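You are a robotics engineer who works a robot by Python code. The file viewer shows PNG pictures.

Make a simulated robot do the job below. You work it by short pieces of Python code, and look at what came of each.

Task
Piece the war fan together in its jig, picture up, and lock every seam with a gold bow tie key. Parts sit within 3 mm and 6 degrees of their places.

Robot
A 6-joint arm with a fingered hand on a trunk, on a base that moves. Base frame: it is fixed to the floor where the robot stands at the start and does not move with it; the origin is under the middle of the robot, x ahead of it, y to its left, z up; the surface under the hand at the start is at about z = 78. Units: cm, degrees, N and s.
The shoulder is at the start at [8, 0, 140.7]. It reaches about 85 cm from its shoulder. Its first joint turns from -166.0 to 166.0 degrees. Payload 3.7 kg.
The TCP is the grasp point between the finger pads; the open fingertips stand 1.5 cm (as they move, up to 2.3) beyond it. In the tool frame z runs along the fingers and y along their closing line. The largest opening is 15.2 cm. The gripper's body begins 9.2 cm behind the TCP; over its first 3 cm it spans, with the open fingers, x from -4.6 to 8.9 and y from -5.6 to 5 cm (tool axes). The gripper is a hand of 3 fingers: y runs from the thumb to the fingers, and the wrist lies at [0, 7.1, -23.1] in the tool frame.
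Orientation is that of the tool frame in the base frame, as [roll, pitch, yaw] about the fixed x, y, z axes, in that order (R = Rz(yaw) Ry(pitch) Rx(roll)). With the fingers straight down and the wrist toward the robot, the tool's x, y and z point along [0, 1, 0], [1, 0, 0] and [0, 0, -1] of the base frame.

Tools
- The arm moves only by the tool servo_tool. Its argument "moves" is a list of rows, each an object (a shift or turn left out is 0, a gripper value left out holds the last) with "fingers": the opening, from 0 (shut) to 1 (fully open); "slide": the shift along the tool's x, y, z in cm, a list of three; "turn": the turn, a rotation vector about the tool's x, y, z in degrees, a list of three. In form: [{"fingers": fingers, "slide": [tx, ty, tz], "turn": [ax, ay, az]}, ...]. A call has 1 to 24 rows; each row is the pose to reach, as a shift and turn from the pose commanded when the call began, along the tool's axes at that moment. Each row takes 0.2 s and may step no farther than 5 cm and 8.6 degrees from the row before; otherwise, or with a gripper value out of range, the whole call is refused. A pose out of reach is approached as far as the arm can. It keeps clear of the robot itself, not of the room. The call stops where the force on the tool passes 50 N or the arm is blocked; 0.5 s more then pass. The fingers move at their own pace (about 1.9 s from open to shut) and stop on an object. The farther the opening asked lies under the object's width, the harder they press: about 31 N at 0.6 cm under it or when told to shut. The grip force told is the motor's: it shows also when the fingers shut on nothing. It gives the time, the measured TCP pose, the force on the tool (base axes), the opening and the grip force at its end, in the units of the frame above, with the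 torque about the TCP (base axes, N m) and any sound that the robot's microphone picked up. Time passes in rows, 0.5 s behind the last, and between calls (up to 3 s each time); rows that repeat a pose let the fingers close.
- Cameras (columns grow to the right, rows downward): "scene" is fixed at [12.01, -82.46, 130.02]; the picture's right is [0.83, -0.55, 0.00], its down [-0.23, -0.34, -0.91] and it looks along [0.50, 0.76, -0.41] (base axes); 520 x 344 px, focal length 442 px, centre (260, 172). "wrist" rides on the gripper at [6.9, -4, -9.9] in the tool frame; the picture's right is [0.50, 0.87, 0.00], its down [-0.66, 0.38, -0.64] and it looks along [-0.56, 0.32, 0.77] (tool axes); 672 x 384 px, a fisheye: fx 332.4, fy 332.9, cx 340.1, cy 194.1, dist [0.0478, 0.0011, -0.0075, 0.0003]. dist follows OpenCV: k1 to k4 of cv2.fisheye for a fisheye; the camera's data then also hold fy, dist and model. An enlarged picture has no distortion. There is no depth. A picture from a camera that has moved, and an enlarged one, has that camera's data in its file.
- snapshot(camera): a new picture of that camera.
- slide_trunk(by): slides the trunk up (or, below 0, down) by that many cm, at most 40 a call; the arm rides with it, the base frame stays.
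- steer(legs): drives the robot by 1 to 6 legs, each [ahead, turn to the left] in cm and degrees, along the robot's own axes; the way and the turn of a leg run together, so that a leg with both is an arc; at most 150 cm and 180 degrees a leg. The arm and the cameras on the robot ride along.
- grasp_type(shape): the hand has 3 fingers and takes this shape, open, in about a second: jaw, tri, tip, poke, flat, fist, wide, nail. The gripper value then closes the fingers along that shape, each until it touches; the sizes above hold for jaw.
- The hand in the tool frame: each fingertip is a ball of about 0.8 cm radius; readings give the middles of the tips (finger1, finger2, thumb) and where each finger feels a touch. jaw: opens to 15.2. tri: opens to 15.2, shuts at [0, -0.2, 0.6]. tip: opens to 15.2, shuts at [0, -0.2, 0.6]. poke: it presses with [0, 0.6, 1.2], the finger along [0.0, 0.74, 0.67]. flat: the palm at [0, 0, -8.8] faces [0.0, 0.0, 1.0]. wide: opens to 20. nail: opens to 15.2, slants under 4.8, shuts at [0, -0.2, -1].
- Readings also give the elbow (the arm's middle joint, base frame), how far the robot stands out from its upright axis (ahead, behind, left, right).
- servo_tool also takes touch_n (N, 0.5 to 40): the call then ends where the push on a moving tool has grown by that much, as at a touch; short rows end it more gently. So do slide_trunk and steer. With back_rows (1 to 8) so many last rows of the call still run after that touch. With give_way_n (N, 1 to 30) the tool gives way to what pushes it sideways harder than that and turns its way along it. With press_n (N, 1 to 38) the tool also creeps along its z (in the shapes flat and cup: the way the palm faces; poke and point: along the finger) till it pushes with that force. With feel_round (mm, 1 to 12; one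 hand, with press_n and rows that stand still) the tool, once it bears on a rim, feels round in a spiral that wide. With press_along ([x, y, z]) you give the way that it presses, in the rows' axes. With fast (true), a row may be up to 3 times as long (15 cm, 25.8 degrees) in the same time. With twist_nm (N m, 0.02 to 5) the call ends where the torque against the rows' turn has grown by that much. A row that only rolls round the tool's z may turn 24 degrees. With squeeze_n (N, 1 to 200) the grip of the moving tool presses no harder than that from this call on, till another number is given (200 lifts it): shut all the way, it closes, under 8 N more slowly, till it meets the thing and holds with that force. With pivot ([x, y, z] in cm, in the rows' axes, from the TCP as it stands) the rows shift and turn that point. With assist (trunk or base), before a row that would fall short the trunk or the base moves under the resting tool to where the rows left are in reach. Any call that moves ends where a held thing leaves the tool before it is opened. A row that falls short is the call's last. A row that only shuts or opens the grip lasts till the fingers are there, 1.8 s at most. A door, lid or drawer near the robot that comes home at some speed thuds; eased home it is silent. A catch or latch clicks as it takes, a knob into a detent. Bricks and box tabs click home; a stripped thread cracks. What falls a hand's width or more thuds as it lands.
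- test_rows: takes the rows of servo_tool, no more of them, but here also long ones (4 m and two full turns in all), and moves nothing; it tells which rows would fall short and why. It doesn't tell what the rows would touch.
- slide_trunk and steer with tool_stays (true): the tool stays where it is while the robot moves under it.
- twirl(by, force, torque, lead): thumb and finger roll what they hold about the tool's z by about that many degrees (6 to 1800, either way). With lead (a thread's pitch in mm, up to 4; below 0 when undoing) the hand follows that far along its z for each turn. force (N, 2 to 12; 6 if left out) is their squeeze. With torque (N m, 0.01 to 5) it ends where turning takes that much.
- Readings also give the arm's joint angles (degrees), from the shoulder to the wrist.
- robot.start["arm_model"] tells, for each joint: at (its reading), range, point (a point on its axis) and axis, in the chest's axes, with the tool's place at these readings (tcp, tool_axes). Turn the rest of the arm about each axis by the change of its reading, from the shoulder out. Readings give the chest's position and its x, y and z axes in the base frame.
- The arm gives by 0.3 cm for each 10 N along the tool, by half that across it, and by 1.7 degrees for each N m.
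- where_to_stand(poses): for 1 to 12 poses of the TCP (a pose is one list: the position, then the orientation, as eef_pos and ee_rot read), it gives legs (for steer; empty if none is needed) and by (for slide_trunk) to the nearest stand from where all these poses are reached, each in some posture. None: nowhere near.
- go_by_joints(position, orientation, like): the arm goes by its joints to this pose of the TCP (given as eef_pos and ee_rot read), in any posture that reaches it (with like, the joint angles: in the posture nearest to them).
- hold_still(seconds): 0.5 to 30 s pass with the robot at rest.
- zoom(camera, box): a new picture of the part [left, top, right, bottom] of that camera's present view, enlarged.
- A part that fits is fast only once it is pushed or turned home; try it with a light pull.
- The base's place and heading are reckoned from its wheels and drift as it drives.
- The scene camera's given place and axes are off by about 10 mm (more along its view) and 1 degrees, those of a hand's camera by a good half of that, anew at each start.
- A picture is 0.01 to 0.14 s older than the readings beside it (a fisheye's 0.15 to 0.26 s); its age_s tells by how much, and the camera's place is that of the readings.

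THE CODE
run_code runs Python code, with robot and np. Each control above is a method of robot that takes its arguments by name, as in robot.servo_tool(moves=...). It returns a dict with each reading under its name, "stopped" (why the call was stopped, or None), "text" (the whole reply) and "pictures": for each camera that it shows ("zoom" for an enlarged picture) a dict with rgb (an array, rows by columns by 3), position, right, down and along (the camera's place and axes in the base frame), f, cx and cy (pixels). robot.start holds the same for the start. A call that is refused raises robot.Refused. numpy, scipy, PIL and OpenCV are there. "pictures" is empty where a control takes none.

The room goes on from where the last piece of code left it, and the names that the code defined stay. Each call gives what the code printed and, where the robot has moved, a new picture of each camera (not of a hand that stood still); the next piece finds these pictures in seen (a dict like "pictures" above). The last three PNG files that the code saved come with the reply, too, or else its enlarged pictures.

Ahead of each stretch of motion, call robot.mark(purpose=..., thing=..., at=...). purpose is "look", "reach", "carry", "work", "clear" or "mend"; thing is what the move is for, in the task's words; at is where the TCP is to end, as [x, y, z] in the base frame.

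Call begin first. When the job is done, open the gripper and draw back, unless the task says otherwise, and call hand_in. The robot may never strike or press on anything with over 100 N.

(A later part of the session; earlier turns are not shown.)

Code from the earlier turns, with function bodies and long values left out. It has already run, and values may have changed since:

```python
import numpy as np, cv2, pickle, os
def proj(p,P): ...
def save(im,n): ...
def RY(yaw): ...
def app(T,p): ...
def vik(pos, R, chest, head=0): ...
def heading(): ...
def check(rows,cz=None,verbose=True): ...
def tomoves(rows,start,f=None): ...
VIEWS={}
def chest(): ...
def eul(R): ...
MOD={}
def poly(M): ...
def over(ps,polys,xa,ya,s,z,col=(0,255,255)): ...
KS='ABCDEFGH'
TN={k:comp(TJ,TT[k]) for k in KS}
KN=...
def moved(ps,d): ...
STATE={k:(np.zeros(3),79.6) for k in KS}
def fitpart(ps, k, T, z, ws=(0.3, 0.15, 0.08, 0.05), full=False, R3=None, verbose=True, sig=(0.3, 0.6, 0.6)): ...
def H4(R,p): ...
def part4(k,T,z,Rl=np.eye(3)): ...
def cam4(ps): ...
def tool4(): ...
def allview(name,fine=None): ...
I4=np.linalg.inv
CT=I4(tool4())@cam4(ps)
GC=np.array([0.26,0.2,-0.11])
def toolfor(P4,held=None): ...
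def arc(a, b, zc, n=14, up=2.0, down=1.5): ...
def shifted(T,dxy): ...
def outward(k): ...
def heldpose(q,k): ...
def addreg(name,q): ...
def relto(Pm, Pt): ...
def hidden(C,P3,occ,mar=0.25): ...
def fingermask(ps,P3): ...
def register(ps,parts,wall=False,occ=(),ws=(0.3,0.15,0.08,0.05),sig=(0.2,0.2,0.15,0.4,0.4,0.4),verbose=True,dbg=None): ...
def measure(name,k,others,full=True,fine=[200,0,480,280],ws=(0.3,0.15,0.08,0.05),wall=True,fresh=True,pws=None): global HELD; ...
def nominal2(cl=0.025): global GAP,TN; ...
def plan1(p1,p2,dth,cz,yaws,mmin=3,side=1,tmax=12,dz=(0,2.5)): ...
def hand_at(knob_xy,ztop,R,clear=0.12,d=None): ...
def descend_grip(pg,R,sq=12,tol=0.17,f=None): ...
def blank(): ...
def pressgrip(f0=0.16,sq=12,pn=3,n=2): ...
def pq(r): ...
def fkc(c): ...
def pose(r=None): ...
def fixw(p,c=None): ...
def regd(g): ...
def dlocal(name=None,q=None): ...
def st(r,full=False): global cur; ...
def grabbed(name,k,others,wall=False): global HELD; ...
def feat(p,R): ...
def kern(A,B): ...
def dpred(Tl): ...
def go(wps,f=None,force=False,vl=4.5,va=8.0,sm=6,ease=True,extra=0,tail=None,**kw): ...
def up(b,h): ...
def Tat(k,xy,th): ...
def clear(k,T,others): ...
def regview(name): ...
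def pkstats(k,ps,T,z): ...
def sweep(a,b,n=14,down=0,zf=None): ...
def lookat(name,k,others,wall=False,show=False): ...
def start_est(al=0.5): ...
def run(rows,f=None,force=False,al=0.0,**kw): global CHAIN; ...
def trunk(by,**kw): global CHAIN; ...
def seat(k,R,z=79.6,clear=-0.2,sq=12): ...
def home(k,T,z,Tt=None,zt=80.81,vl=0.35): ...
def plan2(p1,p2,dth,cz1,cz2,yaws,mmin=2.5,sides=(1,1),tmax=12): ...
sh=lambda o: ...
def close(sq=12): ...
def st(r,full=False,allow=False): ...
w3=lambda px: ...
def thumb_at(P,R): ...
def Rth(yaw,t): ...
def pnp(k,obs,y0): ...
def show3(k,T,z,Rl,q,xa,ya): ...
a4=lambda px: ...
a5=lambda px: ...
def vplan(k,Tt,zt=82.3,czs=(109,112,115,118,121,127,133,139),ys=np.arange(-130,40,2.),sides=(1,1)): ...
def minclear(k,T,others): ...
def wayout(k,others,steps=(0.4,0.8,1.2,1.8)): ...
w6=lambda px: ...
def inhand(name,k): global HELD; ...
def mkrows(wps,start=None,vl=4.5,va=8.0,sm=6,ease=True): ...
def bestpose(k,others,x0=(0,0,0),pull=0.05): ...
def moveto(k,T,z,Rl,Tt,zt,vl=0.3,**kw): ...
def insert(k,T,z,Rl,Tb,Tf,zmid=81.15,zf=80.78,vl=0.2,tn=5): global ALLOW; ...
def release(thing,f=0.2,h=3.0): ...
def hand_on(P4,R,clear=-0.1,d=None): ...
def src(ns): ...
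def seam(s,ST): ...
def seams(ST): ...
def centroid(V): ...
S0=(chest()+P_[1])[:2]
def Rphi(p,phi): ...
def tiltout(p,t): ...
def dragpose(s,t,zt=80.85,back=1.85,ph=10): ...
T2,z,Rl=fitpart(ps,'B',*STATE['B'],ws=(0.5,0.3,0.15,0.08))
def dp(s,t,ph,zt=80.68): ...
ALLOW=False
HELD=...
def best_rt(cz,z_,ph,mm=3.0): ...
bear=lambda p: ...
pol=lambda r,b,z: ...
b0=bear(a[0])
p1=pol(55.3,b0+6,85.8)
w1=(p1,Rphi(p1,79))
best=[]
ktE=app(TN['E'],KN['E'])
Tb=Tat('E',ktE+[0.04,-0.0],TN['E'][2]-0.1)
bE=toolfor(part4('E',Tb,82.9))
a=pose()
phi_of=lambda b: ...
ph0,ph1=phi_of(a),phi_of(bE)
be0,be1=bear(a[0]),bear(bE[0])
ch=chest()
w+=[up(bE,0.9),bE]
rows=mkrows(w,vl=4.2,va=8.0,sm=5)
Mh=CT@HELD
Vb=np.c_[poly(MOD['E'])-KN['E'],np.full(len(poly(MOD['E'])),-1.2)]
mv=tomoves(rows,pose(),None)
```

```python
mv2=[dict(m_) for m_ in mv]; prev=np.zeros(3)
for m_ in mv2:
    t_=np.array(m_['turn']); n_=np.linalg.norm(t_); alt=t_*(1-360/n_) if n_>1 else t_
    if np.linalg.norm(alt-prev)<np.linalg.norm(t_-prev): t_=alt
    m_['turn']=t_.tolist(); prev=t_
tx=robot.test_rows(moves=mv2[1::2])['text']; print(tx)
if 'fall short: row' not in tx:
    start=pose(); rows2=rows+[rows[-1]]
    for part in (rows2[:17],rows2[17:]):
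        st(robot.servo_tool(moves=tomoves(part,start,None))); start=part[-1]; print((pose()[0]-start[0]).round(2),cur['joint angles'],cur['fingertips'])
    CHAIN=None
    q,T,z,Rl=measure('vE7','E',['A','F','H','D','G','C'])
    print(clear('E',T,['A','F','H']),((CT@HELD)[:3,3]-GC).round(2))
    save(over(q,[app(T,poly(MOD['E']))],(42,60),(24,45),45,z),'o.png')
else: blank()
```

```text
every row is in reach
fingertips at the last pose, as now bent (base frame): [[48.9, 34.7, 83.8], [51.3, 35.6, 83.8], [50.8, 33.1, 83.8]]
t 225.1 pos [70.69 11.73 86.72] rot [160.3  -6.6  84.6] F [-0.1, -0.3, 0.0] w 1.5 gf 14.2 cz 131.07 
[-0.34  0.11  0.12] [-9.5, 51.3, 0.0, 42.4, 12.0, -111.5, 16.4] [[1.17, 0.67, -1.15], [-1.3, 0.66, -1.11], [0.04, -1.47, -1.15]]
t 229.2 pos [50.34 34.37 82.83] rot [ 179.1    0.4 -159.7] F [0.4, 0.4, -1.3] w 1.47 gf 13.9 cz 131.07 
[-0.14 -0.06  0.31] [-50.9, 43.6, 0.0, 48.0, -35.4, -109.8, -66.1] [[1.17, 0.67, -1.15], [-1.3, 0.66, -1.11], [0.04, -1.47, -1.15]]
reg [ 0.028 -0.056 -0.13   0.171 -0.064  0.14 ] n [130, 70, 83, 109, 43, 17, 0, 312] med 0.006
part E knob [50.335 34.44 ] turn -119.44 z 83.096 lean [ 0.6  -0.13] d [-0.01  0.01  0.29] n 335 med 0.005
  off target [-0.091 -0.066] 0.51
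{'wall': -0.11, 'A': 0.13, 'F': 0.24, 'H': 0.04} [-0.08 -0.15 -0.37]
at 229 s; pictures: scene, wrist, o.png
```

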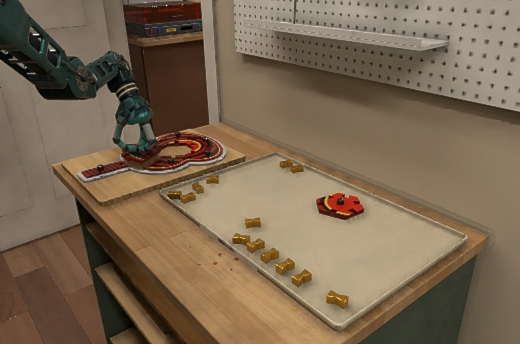

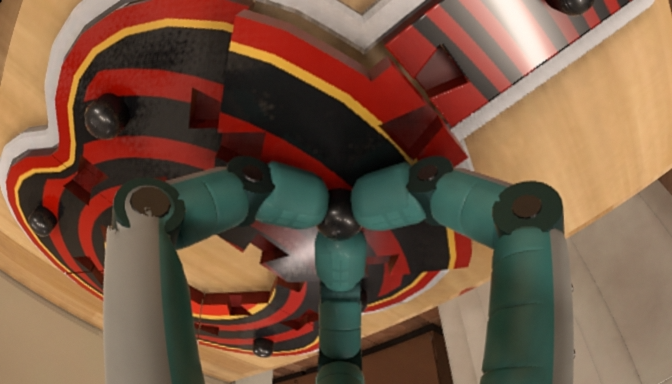

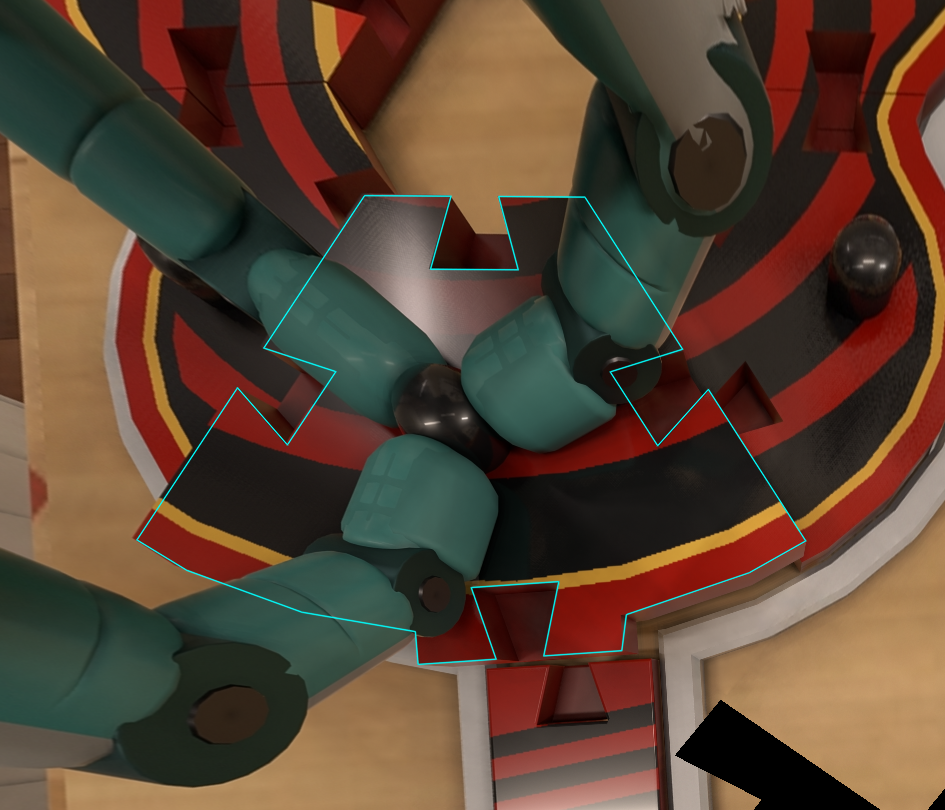

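```python
Tb=Tat('E',ktE+[0.06,0.0],TN['E'][2]-0.1)
moveto('E',T,z,Rl,Tb,82.2,vl=0.35)
q,T,z,Rl=measure('vE8','E',['A','F','H','D','G','C'])
print(clear('E',T,['A','F','H']))
for k in 'AFH':
    T_,_,_=fitpart(q,k,*STATE[k],ws=(0.1,0.05))
blank()
```

```text
rows 4 margin 5.9 Dmax 58.8 elbow z 109 jump 2 q_end [ -51.   45.    0.   42.  -35. -107.  -64.]
t 230.5 pos [50.57 34.42 81.83] rot [ 1.794e+02 -1.000e-01 -1.603e+02] F [0.3, 0.4, -0.7] w 1.47 gf 13.7 cz 131.07 
  err [ 0.08 -0.02 -0.1 ] [ 0.1  0.2 -0. ] | chain [-50.7, 45.6, 0.0, 41.7, -34.6, -107.0, -63.5]
reg [-0.006 -0.006  0.022 -0.038 -0.042  0.059] n [133, 65, 95, 115, 30, 18, 0, 299] med 0.008
part E knob [50.558 34.48 ] turn -120.00 z 82.122 lean [0.17 0.1 ] d [-0.   -0.    0.01] n 342 med 0.005
  off target [ 0.132 -0.026] -0.05
{'wall': -0.04, 'A': 0.1, 'F': 0.11, 'H': 0.24}
part A knob [55.732 25.508] turn 130.05 z 80.800 lean [ 0. -0.] d [-0.    0.   -0.09] n 218 med 0.005
part F knob [56.058 42.951] turn 80.07 z 80.800 lean [-0. -0.] d [-0.   0.  -0.1] n 199 med 0.006
part H knob [38.634 33.158] turn 99.92 z 80.800 lean [0. 0.] d [ 0.03 -0.01 -0.38] n 152 med 0.002
at 230 s; pictures: scene, wrist, o.png
```

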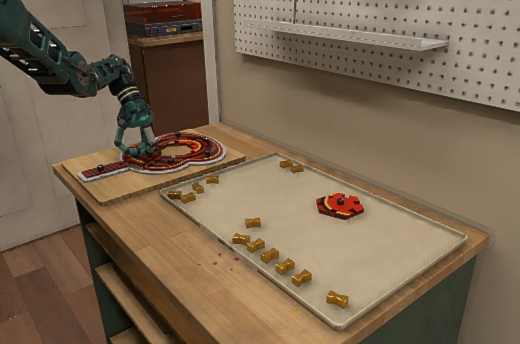

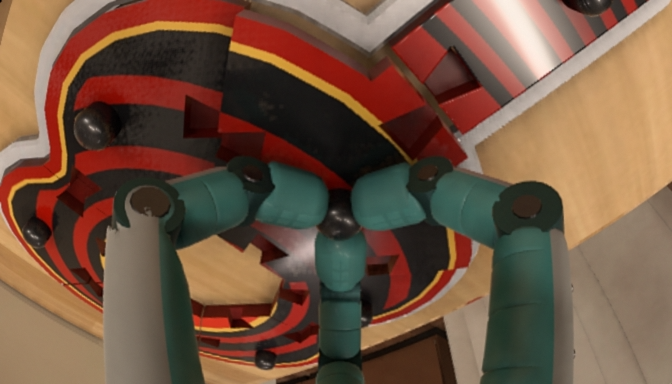

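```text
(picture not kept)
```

```python
STATE['H']=(T_,80.8)
Tb=Tat('E',ktE+[0.07,0.01],TN['E'][2]-0.1); Tf=Tat('E',ktE+[0.03,0.01],TN['E'][2]-0.05)
r=insert('E',T,z,Rl,Tb,Tf,zmid=81.2,zf=80.78,vl=0.22)
q,T,z,Rl=measure('vE9','E',['A','F','H','D','G','C'])
print(clear('E',T,['A','F','H']),((CT@HELD)[:3,3]-GC).round(2))
blank()
```

```text
rows 8 margin 4.4 Dmax 59.5 elbow z 110 jump 1 q_end [ -51.   47.    0.   36.  -34. -104.  -61.]
t 232.6 pos [50.48 34.55 80.53] rot [ 179.8    0.2 -160.2] F [-0.2, -1.1, 2.6] w 1.49 gf 14.1 cz 131.07 
  err [0.01 0.1  0.04] [-0.1 -0.3  0.1] | chain [0.01 0.1  0.04] [-0.1 -0.3  0.1] [-51.1, 46.9, 0.0, 36.0, -34.3, -103.5, -60.6]
reg [-0.01   0.004  0.01  -0.01  -0.074 -0.071] n [142, 104, 101, 121, 9, 20, 0, 270] med 0.008
part E knob [50.48  34.609] turn -119.53 z 80.829 lean [0.07 0.07] d [ 0.   -0.01  0.46] n 347 med 0.005
  off target [0.054 0.104] 0.42
{'wall': -0.02, 'A': 0.21, 'F': 0.02, 'H': 0.15} [-0.07 -0.15 -0.38]
at 233 s; pictures: scene, wrist, o.png
```

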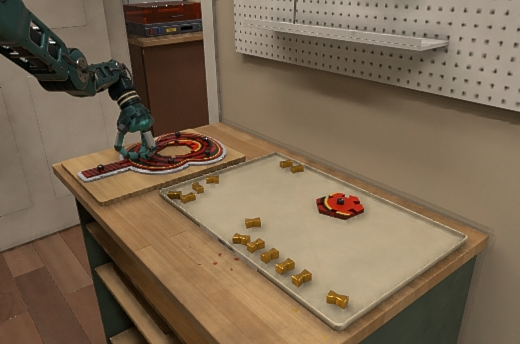

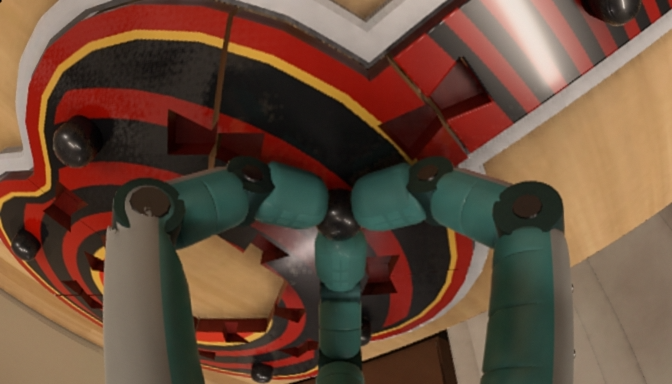

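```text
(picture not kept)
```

```python
for k in 'AFH':
    T_,_,_=fitpart(q,k,*STATE[k],ws=(0.1,0.05)); 
ST={k:(STATE[k][0] if STATE[k][1]>80 else TN[k]) for k in KS}; ST['E']=T; seams(ST)
STATE['E']=(T,80.8); Tb=bestpose('B',list('ACDEFG'))
save(over(q,[app(T,poly(MOD['E'])),app(ST['A'],poly(MOD['A'])),app(ST['H'],poly(MOD['H']))],(42,56),(25,39),70,80.8),'o.png')
```

```text
part A knob [55.724 25.51 ] turn 129.94 z 80.800 lean [-0. -0.] d [-0.01  0.01 -0.19] n 254 med 0.004
part F knob [56.083 42.958] turn 80.18 z 80.800 lean [-0.  0.] d [0.02 0.01 0.01] n 257 med 0.006
part H knob [38.639 33.153] turn 99.84 z 80.800 lean [ 0. -0.] d [ 0.01 -0.   -0.09] n 157 med 0.001
BC [66.04 34.59] ang 2.5 gap 0.14 lat -0.06 da -0.01
BD [63.69 30.11] ang -57.3 gap 0.16 lat -0.04 da 0.15
BA [58.53 30.26] ang -122.7 gap 0.06 lat -0.09 da -0.26
BE [55.83 34.55] ang 179.3 gap 0.09 lat 0.14 da 0.40
BF [58.65 38.58] ang 119.6 gap 0.15 lat 0.01 da -0.27
BG [63.66 38.79] ang 58.0 gap 0.12 lat -0.07 da 0.17
CG [69.49 39.4 ] ang 118.5 gap 0.13 lat -0.08 da -0.05
CD [69.8  29.82] ang -118.2 gap 0.18 lat -0.04 da -0.23
DA [61.17 26.07] ang 178.1 gap 0.08 lat 0.02 da -0.10
AE [51.99 29.61] ang 122.4 gap 0.24 lat 0.04 da 0.45
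EF [52.01 39.63] ang 56.2 gap 0.06 lat 0.02 da -0.47
FG [61.29 43.57] ang 2.4 gap 0.06 lat 0.01 da 0.08
EH [45.46 33.58] ang -176.4 gap 0.17 lat -0.10 da -0.41
best [0.03 0.02] 0.06 {'wall': 4.79, 'A': 0.08, 'C': 0.11, 'D': 0.15, 'E': 0.1, 'F': 0.13, 'G': 0.08}
at 233 s; pictures: o.png
```

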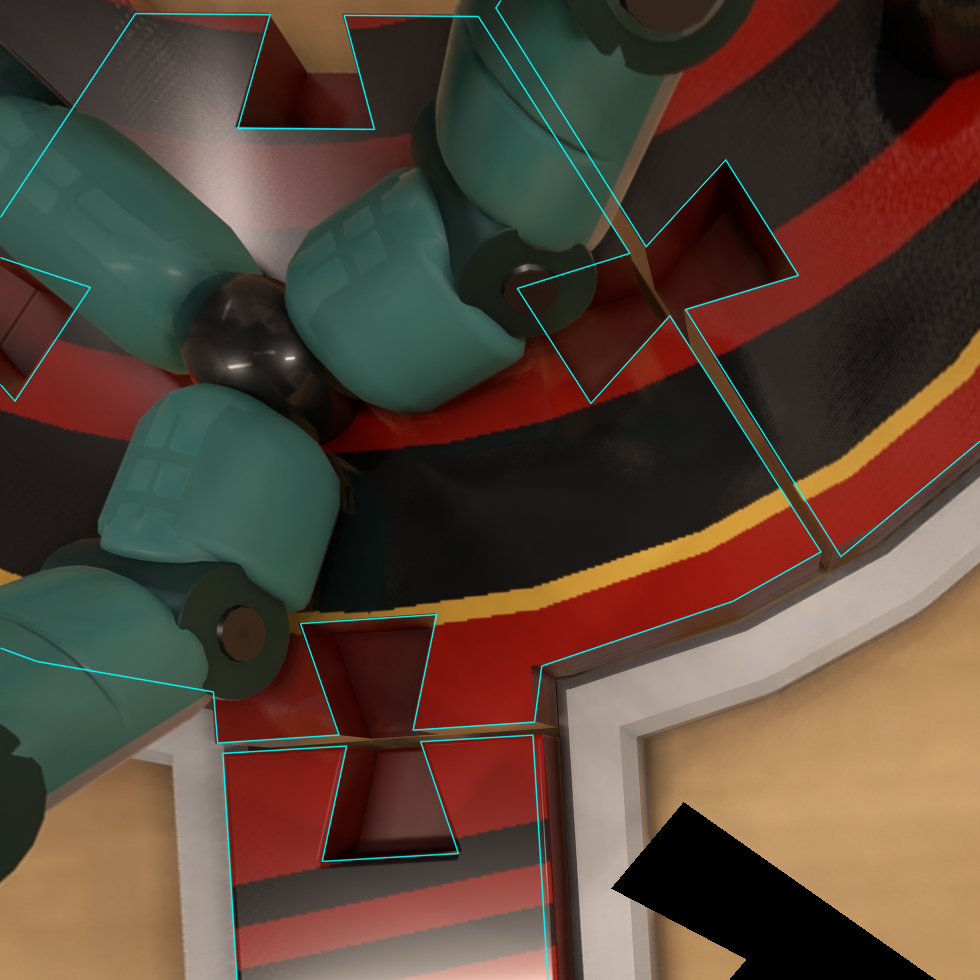

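```python
moveto('E',T,z,Rl,Tat('E',ktE+[0.0,0.01],TN['E'][2]+0.15),z,vl=0.2)
q,T,z,Rl=measure('vE10','E',['A','F','H','D','G','C'])
STATE['E']=(T,80.8); ST['E']=T; seams(ST); Tb=bestpose('B',list('ACDEFG'))
release('bottom part')
STATE['B']=(T2,79.6)
vplan('B',TN['B'],czs=(107,109,111,113,115,118,121,124,127,131),ys=np.arange(-150,-90,1.),sides=(-1,-1)); blank()
```

```text
rows 2 margin 4.6 Dmax 59.5 elbow z 110 jump 0 q_end [ -51.   47.    0.   37.  -34. -104.  -61.]
t 233.5 pos [50.39 34.5  80.51] rot [ 179.8    0.2 -160.7] F [-0.3, 0.1, 0.6] w 1.49 gf 13.4 cz 131.07 
  err [-0.04  0.04 -0.02] [ 0.1  0.1 -0.2] | chain [-0.03  0.14  0.02] [-0.  -0.3 -0.1] [-51.1, 46.6, 0.0, 36.6, -34.2, -104.0, -60.4]
reg [ 0.027  0.     0.029  0.004 -0.03  -0.075] n [131, 101, 98, 115, 13, 17, 0, 270] med 0.008
part E knob [50.415 34.554] turn -120.09 z 80.830 lean [0.11 0.09] d [ 0.    0.   -0.09] n 349 med 0.005
  off target [-0.011  0.049] -0.14
BC [66.04 34.59] ang 2.5 gap 0.14 lat -0.06 da -0.01
BD [63.69 30.11] ang -57.3 gap 0.16 lat -0.04 da 0.15
BA [58.53 30.26] ang -122.7 gap 0.06 lat -0.09 da -0.26
BE [55.8 34.5] ang 179.0 gap 0.15 lat 0.03 da -0.16
BF [58.65 38.58] ang 119.6 gap 0.15 lat 0.01 da -0.27
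BG [63.66 38.79] ang 58.0 gap 0.12 lat -0.07 da 0.17
CG [69.49 39.4 ] ang 118.5 gap 0.13 lat -0.08 da -0.05
CD [69.8  29.82] ang -118.2 gap 0.18 lat -0.04 da -0.23
DA [61.17 26.07] ang 178.1 gap 0.08 lat 0.02 da -0.10
AE [51.93 29.57] ang 122.1 gap 0.24 lat -0.09 da -0.11
EF [52.01 39.59] ang 55.9 gap 0.12 lat -0.00 da 0.09
FG [61.29 43.57] ang 2.4 gap 0.06 lat 0.01 da 0.08
EH [45.42 33.58] ang -176.7 gap 0.09 lat -0.10 da 0.15
best [0.03 0.02] 0.06 {'wall': 4.79, 'A': 0.08, 'C': 0.11, 'D': 0.15, 'E': 0.17, 'F': 0.13, 'G': 0.08}
t 235.0 pos [50.29 34.46 80.52] rot [ 179.8    0.2 -160.7] F [-0.06, -0.38, 2.46] w 3.58 gf 13.3 cz 131.01 
[[2.36, 1.31, -1.0], [-2.24, 1.26, -1.01], [0.03, -2.5, -0.95]] [[2.23, 1.27, -0.19], [-2.15, 1.27, -0.25], [-0.02, -2.47, -0.25]]
t 235.7 pos [50.28 34.46 80.6 ] rot [ 179.8    0.3 -160.7] F [0.17, -0.4, 0.67] w 2.98 gf 0.1 cz 131.02 stopped in row 1: the held thing left the tool; the commanded pose is now the measured one
Traceback (most recent call last):
  File "code150", line 5, in <module>
    release('bottom part')
    ~~~~~~~^^^^^^^^^^^^^^^
  File "code106", line 6, in release
    if r['grip_force']>1 or r['gripper_width']<f*15.2-0.4: r=grip(f); print(r['fingertips'],r.get('touch'))
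                                                             ~~~~^^^
  File "code38", line 9, in grip
    return st(robot.servo_tool(moves=[{'fingers':f}]*n,**kw))
  File "code74", line 6, in st
    if r['stopped'] and not (allow or ALLOW): blank(); raise RuntimeError('stopped: '+r['stopped'])
                                                       ^^^^^^^^^^^^^^^^^^^^^^^^^^^^^^^^^^^^^^^^^^^^
RuntimeError: stopped: stopped in row 1: the held thing left the tool; the commanded pose is now the measured one
at 236 s; pictures: scene, wrist, o.png
```

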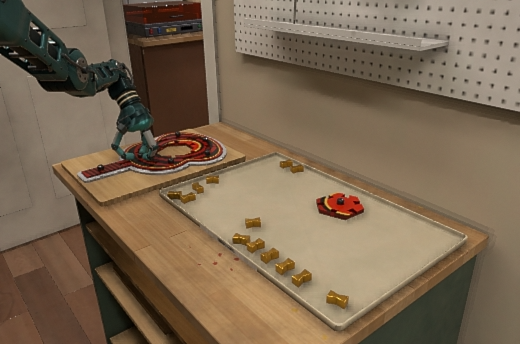

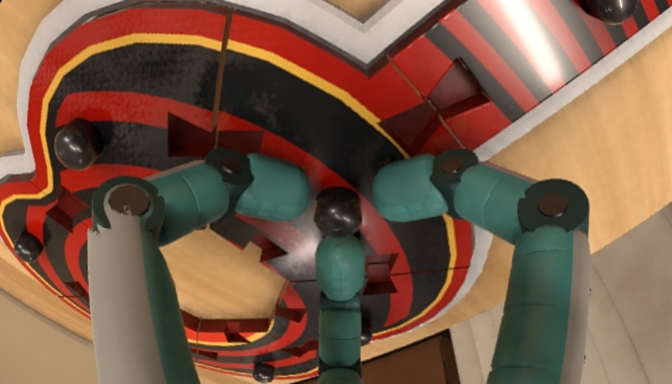

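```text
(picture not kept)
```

```python
CHAIN=None; print(cur['fingertips'],cur.get('touch'))
ps=moved(allview('vE11',[200,0,480,280]),dpred(tool4())); q,d=register(ps,list('AFHDGC'),wall=True); addreg('vE11',q)
T,z,Rl=fitpart(q,'E',*STATE['E']); STATE['E']=(T,80.8)
STATE['B']=(T2,79.6)
vplan('B',TN['B'],czs=(105,107,109,111,113,115,118,121,124,127,131),ys=np.arange(-150,-90,1.),sides=(-1,-1))
kB=app(T2,KN['B']); P4=part4('B',*STATE['B'])
for cz in (107,109,111,113,115,117,119):
    o=[]
    for t in (0,1,2,3,4):
        best=max((float(check([up((hand_on(P4,R),R),2.5),(hand_on(P4,R),R)],cz,False)[0]),ph) for ph in (-8,-10,-12,-14,-17) for R in [tiltout(kB,t)@Rphi(kB,ph)]); o.append((t,round(best[0],1),best[1]))
    print(cz,o)
blank()
```

```text
[[2.18, 1.21, -1.01], [-2.12, 1.17, -0.98], [0.03, -2.5, -0.95]] [[2.07, 1.12, -0.26], [-1.89, 1.15, -0.14], [0.19, -2.09, -0.2]]
reg [ 0.161  0.05  -0.018 -0.025  0.043  0.016] n [159, 124, 101, 95, 12, 5, 0, 271] med 0.008
part E knob [50.407 34.513] turn -120.07 z 80.800 lean [ 0. -0.] d [-0.01 -0.04  0.02] n 277 med 0.011
B 105 [(105, -139, 0.6), (107, -136, 1.8), (109, -132, 3.0), (111, -128, 4.3), (113, -122, 5.6), (115, -119, 6.2), (118, -119, 6.2), (121, -119, 6.2), (124, -119, 6.2), (127, -119, 6.2), (131, -119, 6.2)]
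B 107 [(105, -139, 0.6), (107, -136, 1.8), (109, -132, 3.0), (111, -127, 4.2), (113, -121, 5.6), (115, -119, 6.1), (118, -119, 6.1), (121, -119, 6.1), (124, -119, 6.1), (127, -119, 6.1), (131, -119, 6.1)]
B 109 [(105, -138, 0.4), (107, -135, 1.5), (109, -131, 2.8), (111, -126, 4.1), (113, -119, 5.3), (115, -118, 5.7), (118, -118, 5.7), (121, -118, 5.7), (124, -118, 5.7), (127, -118, 5.7), (131, -118, 5.7)]
B 111 [(105, -136, 0.1), (107, -133, 1.2), (109, -129, 2.4), (111, -123, 3.6), (113, -117, 4.9), (115, -117, 4.9), (118, -117, 4.9), (121, -117, 4.9), (124, -117, 4.9), (127, -117, 4.9), (131, -117, 4.9)]
B 113 [(107, -130, 0.7), (109, -126, 1.9), (111, -120, 3.1), (113, -116, 3.7), (115, -116, 3.7), (118, -116, 3.7), (121, -116, 3.7), (124, -116, 3.7), (127, -116, 3.7), (131, -116, 3.7)]
B 115 [(107, -126, 0.1), (109, -121, 1.3), (111, -114, 2.3), (113, -114, 2.3), (115, -114, 2.3), (118, -114, 2.3), (121, -114, 2.3), (124, -114, 2.3), (127, -114, 2.3), (131, -114, 2.3)]
107 [(0, 5.4, -12), (1, 6.9, -14), (2, 8.1, -17), (3, 10.0, -17), (4, 11.0, -17)]
109 [(0, 4.5, -12), (1, 6.1, -12), (2, 7.8, -14), (3, 9.0, -17), (4, 10.8, -17)]
111 [(0, 3.5, -10), (1, 5.0, -12), (2, 6.5, -12), (3, 8.2, -14), (4, 9.4, -17)]
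113 [(0, 2.2, -8), (1, 3.7, -10), (2, 5.2, -12), (3, 6.9, -12), (4, 8.3, -14)]
115 [(0, 0.3, -8), (1, 2.0, -8), (2, 3.5, -10), (3, 5.1, -10), (4, 6.6, -12)]
117 [(0, -2.0, -8), (1, -0.3, -8), (2, 1.4, -8), (3, 3.1, -8), (4, 4.5, -10)]
119 [(0, -4.6, -8), (1, -2.9, -8), (2, -1.2, -8), (3, 0.5, -8), (4, 2.1, -8)]
at 236 s; pictures: o.png
```

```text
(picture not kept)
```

```python
R1=RY(-116.5); hv=(hand_on(P4,R1,clear=2.4),R1); print(hv[0])
pW=pol(60.0,bear(hv[0]),84.6); a=pose(); w1=(pW,Rphi(pW,-14))
rows=mkrows([up(a,2.4)],vl=1.2,ease=False); rows+=mkrows(arc(rows[-1],w1,85.0,up=0.8,down=0),start=rows[-1],vl=4.8,va=8); check(rows); check([w1,hv,up(hv,-2.5)],112.3)
robot.mark(purpose='reach',thing='centre hexagon',at=hand_on(P4,R1).round(1).tolist())
run(rows); print(cur['fingertips'],cur.get('touch'))
allview('vK0')
trunk(112.3-chest()[2],tool_stays=True)
go([(hv[0]+[-1.5,0.4,1.6],R1),hv],vl=2.2,sm=3,extra=1)
ps=moved(allview('vB0',[200,0,480,280]),dpred(tool4())); q,d=register(ps,['B'],ws=(0.4,0.2,0.1,0.05)); addreg('vB0',q)
save(over(q,[app(T2,poly(MOD['B']))],(70,86),(-27,-9),40,79.6),'o.png')
```

```text
[ 78.37999323 -17.47431451  81.79304175]
rows 19 margin 3.9 Dmax 59.2 elbow z 108 jump 8 q_end [  13.   46.    0.   48.  -12.  -55. -160.]
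rows 3 margin 2.4 Dmax 59.9 elbow z 95 jump 35 q_end [  14.   67.    0.   32.   -9.  -60. -165.]
rows 19 margin 3.9 Dmax 59.2 elbow z 108 jump 8 q_end [  13.   46.    0.   48.  -12.  -55. -160.]
t 240.0 pos [ 72.68 -16.15  84.39] rot [ 179.9   -0.3 -119.1] F [0.2, 0.1, 0.3] w 3.09 gf 0.1 cz 131.01 
  err [ 0.11 -0.27 -0.21] [-0.2  0.3  0.2] | chain [13.6, 46.2, 0.0, 46.1, -12.5, -54.2, -160.8]
[[2.18, 1.21, -1.01], [-1.96, 1.2, -1.06], [0.04, -2.43, -0.99]] None
t 243.4 pos [ 72.8  -16.03  84.52] rot [ 180.    -0.3 -119.1] F [0.5, 0.5, 0.2] w 3.09 gf 0.1 cz 112.31 
rows 4 margin 4.1 Dmax 59.5 elbow z 97 jump 13 q_end [  14.   67.    0.   37.   -9.  -65. -167.]
t 244.4 pos [ 78.34 -17.59  81.58] rot [ 1.799e+02 -1.000e-01 -1.166e+02] F [0.2, -0.1, 0.7] w 3.09 gf 0.2 cz 112.32 
  err [-0.04 -0.12 -0.22] [ 0.   0.2 -0.1] | chain [ 0.08 -0.   -0.08] [-0.   0.  -0.1] [14.1, 66.8, 0.0, 36.4, -8.9, -64.3, -166.5]
reg [0.045 0.201 0.017 0.238 0.128 0.183] n [237] med 0.005
at 244 s; pictures: scene, wrist, o.png
```

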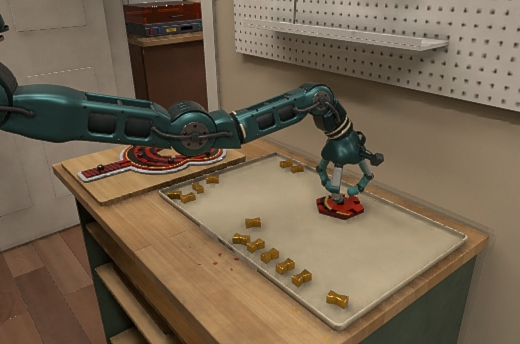

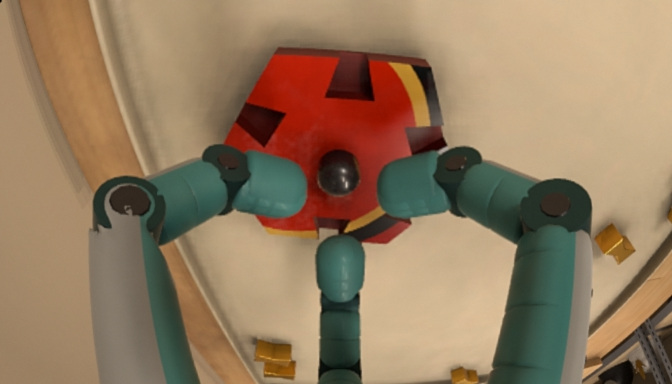

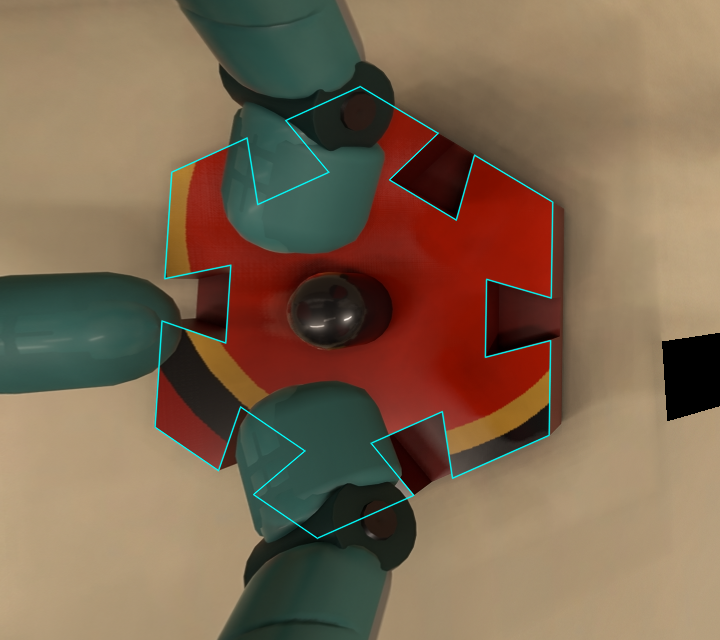

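```python
def pickknob(k,name,R1,al=0.3):
    global ALLOW,CHAIN,HELD
    P4=part4(k,*STATE[k]); b=(hand_on(P4,R1,clear=-0.1,d=dlocal()),R1); print(b[0])
    ALLOW=True; r=go([up(b,0.5),b],vl=0.7,sm=0,extra=1,al=al); ALLOW=False
    print(r['fingertips'],r.get('touch')); assert r['wrist_force'][2]<8
    r=st(robot.servo_tool(moves=[{'fingers':0}]*3,press_n=3,squeeze_n=14)); CHAIN=None
    print(r['fingertips'],r.get('touch'))
    ps=moved(allview(name,[200,0,480,280]),dlocal()); T,z,Rl=fitpart(ps,k,*STATE[k],ws=(0.4,0.2,0.1,0.05),full=True,sig=(0.3,0.3,0.3))
    HELD=I4(cam4(ps))@part4(k,T,z,Rl); print('knob in tool',((CT@HELD)[:3,3]-GC).round(2),(CT@HELD)[:3,2].round(3)); return T,z,Rl
T,z,Rl=pickknob('B','vB1',R1); blank()
```

```text
[ 78.3855575  -17.71719825  79.23853736]
rows 6 margin 2.7 Dmax 59.9 elbow z 102 jump 1 q_end [  14.   66.    0.   33.   -9.  -60. -166.]
t 245.6 pos [ 78.38 -17.55  79.44] rot [-179.9    0.  -116.5] F [1.0, 0.7, 0.6] w 3.09 gf 0.1 cz 112.32 
  err [-0.    0.16  0.2 ] [ 0.  -0.1  0. ] | chain [0.06 0.16 0.15] [ 0.  -0.1 -0. ] [14.1, 65.9, 0.0, 33.7, -9.1, -60.5, -165.9]
[[2.18, 1.21, -1.01], [-1.96, 1.2, -1.06], [0.04, -2.43, -0.99]] None
t 248.3 pos [ 78.34 -17.59  79.33] rot [-1.800e+02 -1.000e-01 -1.164e+02] F [-0.1, -0.5, 2.43] w 1.46 gf 14.1 cz 112.32 
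[[1.18, 0.7, -1.1], [-1.34, 0.67, -1.1], [0.07, -1.64, -1.12]] [[0.75, 0.39, -0.64], [-0.77, 0.26, -0.76], [0.08, -1.06, -1.01]]
part B knob [ 78.298 -17.716] turn 16.35 z 79.652 lean [0.06 0.2 ] d [ 0.01  0.19 -0.18] n 281 med 0.004
knob in tool [-0.08 -0.13 -0.36] [-0.003 -0.001 -1.   ]
at 248 s; pictures: scene, wrist, o.png
```

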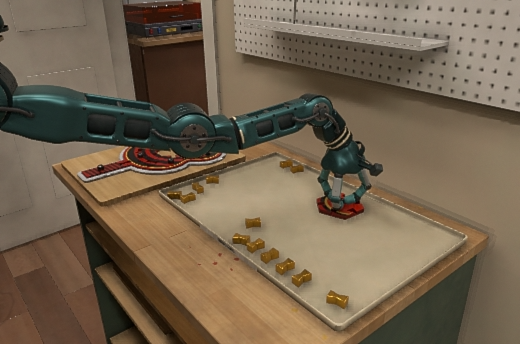

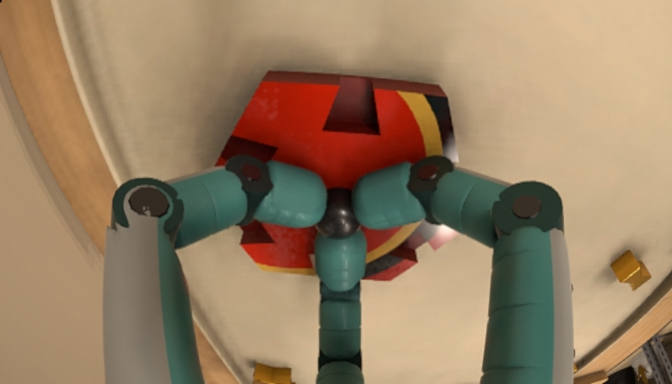

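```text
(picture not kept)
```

```python
ktB=app(TN['B'],KN['B']); Tb=bestpose('B',list('ACDEFG'))
robot.mark(purpose='carry',thing='centre hexagon',at=np.r_[ktB,80.6].round(1).tolist())
STATE['B']=(T,79.0)
b=toolfor(part4('B',Tb,82.7)); a=pose()
rows=mkrows([up(a,1.6)],vl=0.8,ease=False); rows+=mkrows(arc(rows[-1],b,84.3,up=1.0,down=1.0),start=rows[-1],vl=4.2,va=7.5); rows+=[rows[-1]]
run(rows)
print(cur['fingertips'],cur.get('touch'))
q,T,z,Rl=measure('vB2','B',list('ACDEFGH'))
print(clear('B',T,list('ACDEFG')),((CT@HELD)[:3,3]-GC).round(2))
save(over(q,[app(T,poly(MOD['B']))],(52,70),(25,43),45,z),'o.png')
```

```text
best [0.03 0.02] 0.06 {'wall': 4.79, 'A': 0.08, 'C': 0.11, 'D': 0.15, 'E': 0.18, 'F': 0.13, 'G': 0.08}
rows 21 margin 3.5 Dmax 59.7 elbow z 93 jump 4 q_end [ -40.   50.    0.   76.  -20.  -91. -154.]
t 253.0 pos [61.22 34.25 82.32] rot [-179.9    0.6  -83. ] F [-0.5, 0.1, -1.0] w 1.4 gf 14.1 cz 112.32 
  err [ 0.18  0.05 -0.09] [ 0.5 -0.  -0.4] | chain [-40.1, 49.6, 0.0, 76.3, -20.2, -90.5, -153.3]
[[1.24, 0.77, -0.97], [-1.34, 0.67, -1.1], [0.07, -1.64, -1.12]] [[0.7, 0.49, -0.9], [-0.84, 0.35, -0.72], [-0.1, -0.99, -0.91]]
reg [ 0.069  0.021 -0.038 -0.035  0.015 -0.029] n [108, 171, 127, 53, 60, 37, 37, 0, 349] med 0.007
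part B knob [61.46 34.45] turn 48.94 z 82.541 lean [ 0.65 -1.05] d [ 0.03  0.02 -0.74] n 285 med 0.003
  off target [0.303 0.09 ] -1.09
{'wall': 4.89, 'A': 0.26, 'C': -0.21, 'D': 0.01, 'E': 0.42, 'F': 0.18, 'G': -0.18} [-0.09 -0.15 -0.33]
at 253 s; pictures: scene, wrist, o.png
```

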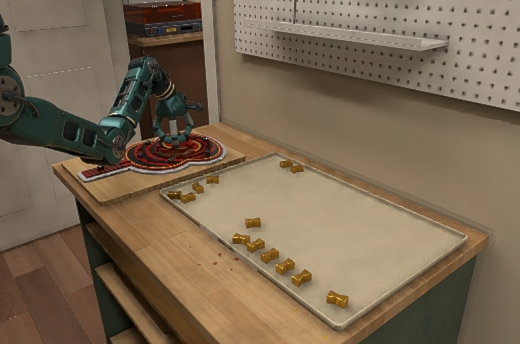

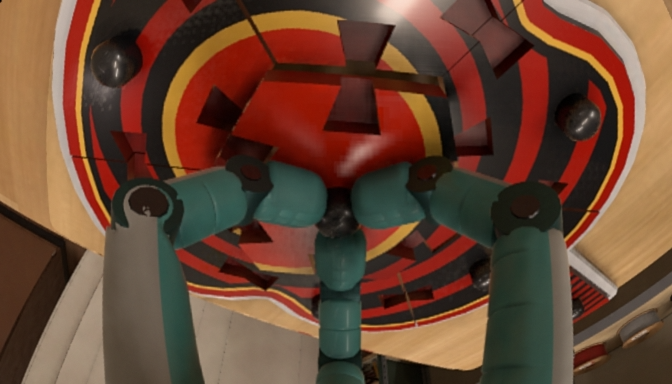

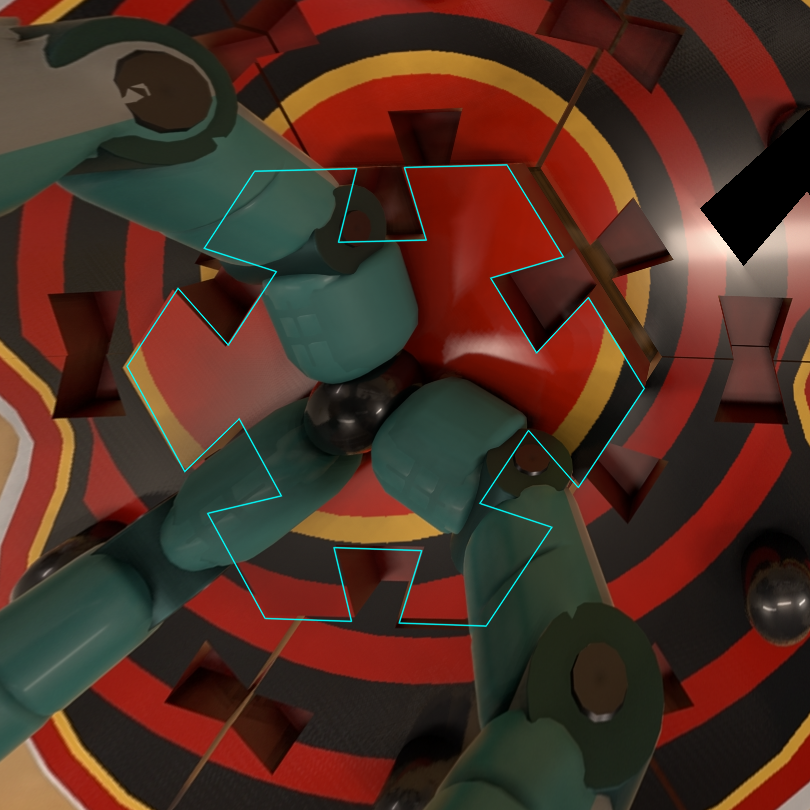

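```python
moveto('B',T,z,Rl,Tb,82.15,vl=0.25)
q,T,z,Rl=measure('vB3','B',list('ACDEFGH'))
print(clear('B',T,list('ACDEFG')),((CT@HELD)[:3,3]-GC).round(2))
blank()
```

```text
rows 3 margin 17.7 Dmax 52.2 elbow z 93 jump 1 q_end [ -40.   50.    0.   76.  -19.  -91. -154.]
t 254.1 pos [60.88 34.13 81.83] rot [179.1  -0.5 -81.8] F [-0.7, 0.4, -0.3] w 1.4 gf 13.5 cz 112.32 
  err [-0.06 -0.05 -0.11] [-0.6 -0.3  0. ] | chain [-0.06 -0.05 -0.11] [-0.6 -0.3  0. ] [-40.3, 49.5, 0.0, 75.6, -20.0, -90.7, -154.5]
reg [ 0.053 -0.004  0.071  0.124 -0.053  0.01 ] n [102, 191, 115, 39, 64, 33, 23, 0, 338] med 0.006
part B knob [61.163 34.349] turn 50.13 z 82.142 lean [-0.4  -0.36] d [ 0.   -0.   -0.03] n 282 med 0.003
  off target [ 0.007 -0.011] 0.1
{'wall': 4.76, 'A': 0.04, 'C': 0.13, 'D': 0.14, 'E': 0.15, 'F': 0.14, 'G': 0.12} [-0.09 -0.15 -0.33]
at 254 s; pictures: scene, wrist, o.png
```

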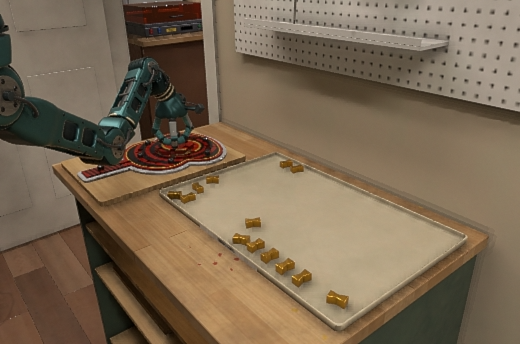

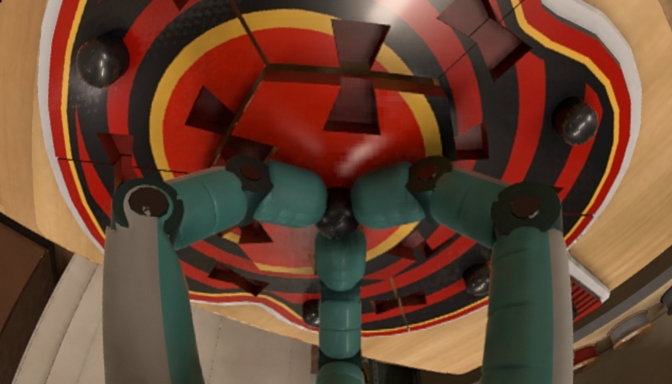

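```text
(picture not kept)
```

```python
r=insert('B',T,z,Rl,Tb,Tb,zmid=81.2,zf=80.80,vl=0.22)
q,T,z,Rl=measure('vB4','B',list('ACDEFGH'))
print(clear('B',T,list('ACDEFG')),((CT@HELD)[:3,3]-GC).round(2),cur['fingertips'],cur.get('touch'))
ST={k:STATE[k][0] for k in KS}; ST['B']=T; seams(ST)
blank()
```

```text
rows 8 margin 17.6 Dmax 52.4 elbow z 92 jump 0 q_end [ -40.   48.    0.   75.  -19.  -89. -154.]
t 256.2 pos [60.94 34.3  80.74] rot [179.1   0.2 -81.8] F [-1.0, -0.5, -1.2] w 1.4 gf 14.6 cz 112.32 
  err [0.04 0.14 0.25] [ 0.4 -0.2  0.1] | chain [-0.01  0.08  0.14] [-0.2 -0.5  0.2] [-40.1, 48.6, 0.0, 74.9, -19.3, -88.9, -153.7]
reg [ 0.026 -0.049  0.022 -0.007  0.018 -0.041] n [120, 181, 122, 47, 89, 5, 27, 0, 328] med 0.006
part B knob [61.22  34.456] turn 50.11 z 80.997 lean [0.62 0.73] d [-0.   -0.   -0.05] n 269 med 0.004
  off target [0.063 0.096] 0.08
{'wall': 4.87, 'A': 0.16, 'C': 0.07, 'D': 0.2, 'E': 0.21, 'F': 0.08, 'G': -0.0} [-0.09 -0.15 -0.32] [[1.24, 0.77, -0.97], [-1.34, 0.67, -1.1], [-0.06, -1.61, -1.04]] [[0.72, 0.38, -0.75], [-0.83, 0.25, -0.53], [0.03, -1.07, -0.95]]
BC [66.07 34.64] ang 2.6 gap 0.07 lat 0.04 da -0.09
BD [63.72 30.16] ang -57.2 gap 0.20 lat 0.07 da 0.07
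BA [58.56 30.31] ang -122.6 gap 0.18 lat -0.08 da -0.34
BE [55.83 34.52] ang 179.1 gap 0.22 lat -0.10 da -0.22
BF [58.68 38.63] ang 119.7 gap 0.10 lat -0.09 da -0.35
BG [63.69 38.84] ang 58.0 gap 0.00 lat -0.07 da 0.09
CG [69.49 39.4 ] ang 118.5 gap 0.13 lat -0.08 da -0.05
CD [69.8  29.82] ang -118.2 gap 0.18 lat -0.04 da -0.23
DA [61.17 26.07] ang 178.1 gap 0.08 lat 0.02 da -0.10
AE [51.93 29.55] ang 122.1 gap 0.21 lat -0.12 da -0.08
EF [52.   39.57] ang 55.9 gap 0.16 lat -0.02 da 0.06
FG [61.29 43.57] ang 2.4 gap 0.06 lat 0.01 da 0.08
EH [45.42 33.56] ang -176.7 gap 0.08 lat -0.05 da 0.12
at 256 s; pictures: scene, wrist, o.png
```

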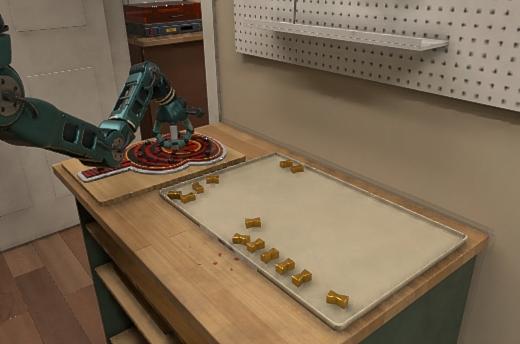

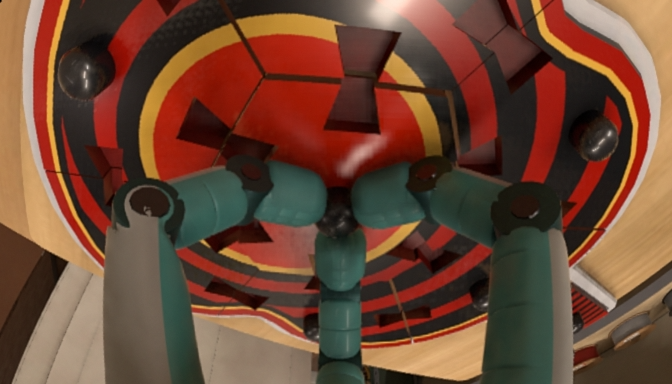

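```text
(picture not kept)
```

```python
moveto('B',T,z,Rl,Tat('B',ktB+[0.0,0.0],TN['B'][2]),80.82,vl=0.2)
q,T,z,Rl=measure('vB5','B',list('ACDEFGH'))
print(clear('B',T,list('ACDEFG')))
STATE['B']=(T,80.8)
ALLOW=True; release('centre hexagon'); ALLOW=False
blank()
```

```text
rows 3 margin 18.2 Dmax 52.3 elbow z 92 jump 1 q_end [ -40.   48.    0.   75.  -20.  -89. -154.]
t 257.3 pos [60.98 34.15 80.6 ] rot [179.5  -0.4 -81.8] F [0.1, -0.4, -0.1] w 1.41 gf 13.4 cz 112.32 
  err [ 0.09 -0.05  0.04] [0.  0.2 0.1] | chain [0.08 0.02 0.18] [-0.2 -0.3  0.2] [-40.3, 48.3, 0.0, 75.1, -20.1, -88.7, -153.9]
reg [ 0.005 -0.007 -0.013 -0.064  0.007 -0.003] n [118, 178, 100, 55, 93, 4, 29, 0, 331] med 0.006
part B knob [61.233 34.324] turn 50.00 z 80.827 lean [-0.05  0.01] d [-0.   0.  -0.1] n 286 med 0.004
  off target [ 0.076 -0.036] -0.03
{'wall': 4.74, 'A': 0.06, 'C': 0.07, 'D': 0.08, 'E': 0.23, 'F': 0.21, 'G': 0.1}
t 258.8 pos [60.98 34.15 80.63] rot [179.6  -0.4 -81.8] F [-0.13, -0.05, 1.84] w 3.36 gf 7.1 cz 112.32 
[[2.09, 1.21, -0.96], [-2.02, 1.17, -1.04], [0.01, -2.66, -1.09]] [None, [-2.04, 1.24, -0.22], [-0.02, -2.64, -0.21]]
t 259.6 pos [60.93 34.11 80.57] rot [179.5  -0.4 -81.8] F [-0.37, 0.45, 1.48] w 2.99 gf 0.1 cz 112.32 stopped in row 1: the held thing left the tool; the commanded pose is now the measured one
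[[2.02, 1.18, -0.97], [-1.94, 1.09, -1.0], [0.02, -2.27, -1.06]] [None, None, [0.04, -2.28, -0.21]]
at 260 s; pictures: scene, wrist, o.png
```

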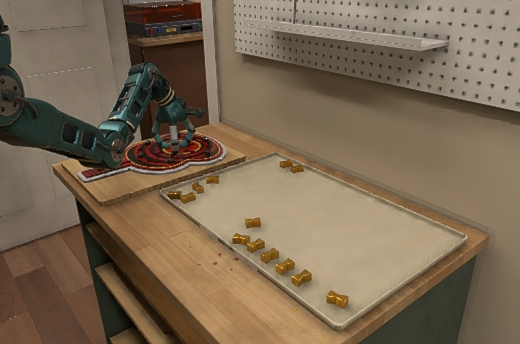

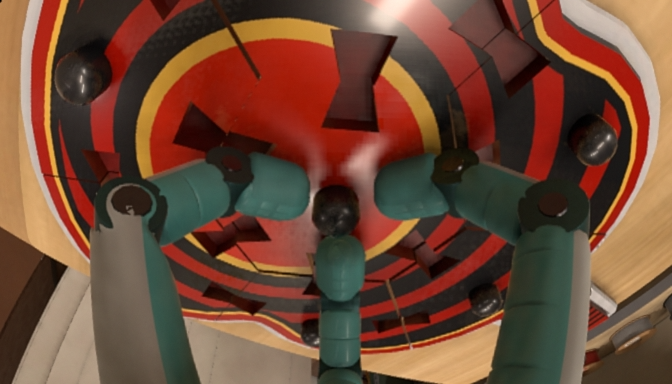

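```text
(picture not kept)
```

```python
CHAIN=None
print(list(VIEWS.keys()))
def vps(name):
    try: return regview(name)
    except Exception: 
        c=VIEWS[name]['cur']; p,R=pose(c); return moved([fixw(p_,c) for p_ in VIEWS[name]['ps']+VIEWS.get(name+'b',{'ps':[]})['ps']],dpred(H4(R,p)))
def virt(ps,P,w=5.0,n=600,upv=(0,0,1.)):
    C=ps[0]['position']; a=np.asarray(P)-C; D=np.linalg.norm(a); a/=D; r=np.cross(a,upv); r/=np.linalg.norm(r); d=np.cross(a,r)
    g=(np.arange(n)+0.5-n/2)*w/n; Pw=np.asarray(P)+g[None,:,None]*r+g[:,None,None]*d
    acc=np.zeros((n,n,3));W=np.zeros((n,n))
    for p in ps:
        if (np.asarray(P)-C)@p['along']<=0: continue
        uv=proj(p,Pw).astype(np.float32); h,w_=p['rgb'].shape[:2]; m=np.minimum(np.minimum(uv[...,0],w_-1-uv[...,0]),np.minimum(uv[...,1],h-1-uv[...,1])).clip(0,40)*(p['f']/1000)**4
        if m.max()<=0: continue
        acc+=cv2.remap(p['rgb'],uv[...,0]-0.5,uv[...,1]-0.5,cv2.INTER_CUBIC,borderMode=cv2.BORDER_REPLICATE)*m[...,None]; W+=m
    return dict(rgb=(acc/np.maximum(W,1e-6)[...,None]).clip(0,255).astype(np.uint8),position=C,right=r,down=d,along=a,f=D*n/w,cx=n/2,cy=n/2)
ims=[virt(vps(nm),P)['rgb'] for nm,P in (('vE2',(54,-33.1,79.2)),('vE2',(53.7,-28.8,79.2)),('vE3',(54,-33.1,79.2)),('vE3',(53.4,-24.4,79.2)))]
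save(np.vstack([np.hstack(ims[:2]),np.hstack(ims[2:])]),'o.png')
```

```text
['v0', 'v1', 'v2', 'v2b', 'v3', 'v3b', 's', 'scene', 'v4', 'v4b', 'f1', 'f1b', 'f2', 'f2b', 'f3', 'f3b', 'f4', 'f4b', 'g1', 'g1b', 'g2', 'g2b', 'g3', 'g3b', 'g4', 'g4b', 'g5', 'g5b', 'g6', 'g6b', 'g7', 'g7b', 'g8', 'g8b', 'g9', 'g9b', 'g10', 'g10b', 'g11', 'g11b', 'g12', 'g12b', 'c1', 'c1b', 'c2', 'c2b', 'c3', 'c3b', 'c4', 'c4b', 'c5', 'c5b', 'd1', 'd1b', 'd2', 'd2b', 'm1', 'm2', 'm2b', 'm3', 'm4', 'm5', 'm5b', 'm6', 'm6b', 'c6', 'c6b', 'c7', 'c7b', 'c8', 'c8b', 'c9', 'c9b', 'd3', 'd4', 'd5', 'd5b', 'd6', 'd6b', 'd8', 'd8b', 'd9', 'd9b', 'd10', 'd10b', 'd11', 'd11b', 'd7', 'd7b', 'd12', 'd12b', 'd13', 'd13b', 'vD2', 'vD2b', 'vA0', 'vA0b', 'vA1', 'vA1b', 'vA2', 'vA2b', 'vA3', 'vA3b', 'vA4', 'vA4b', 'vA5', 'vA5b', 'vH0', 'vH0b', 'vH1', 'vH1b', 'vH2', 'vH2b', 'vH3', 'vH3b', 'vH4', 'vH4b', 'vE0', 'vE1', 'vE2', 'vE3', 'vE3b', 'vE4', 'vE4b', 'vE5', 'vE5b', 'vE6', 'vE6b', 'vE7', 'vE7b', 'vE8', 'vE8b', 'vE9', 'vE9b', 'vE10', 'vE10b', 'vE11', 'vE11b', 'vK0', 'vB0', 'vB0b', 'vB1', 'vB1b', 'vB2', 'vB2b', 'vB3', 'vB3b', 'vB4', 'vB4b', 'vB5', 'vB5b']
at 260 s; pictures: o.png
```

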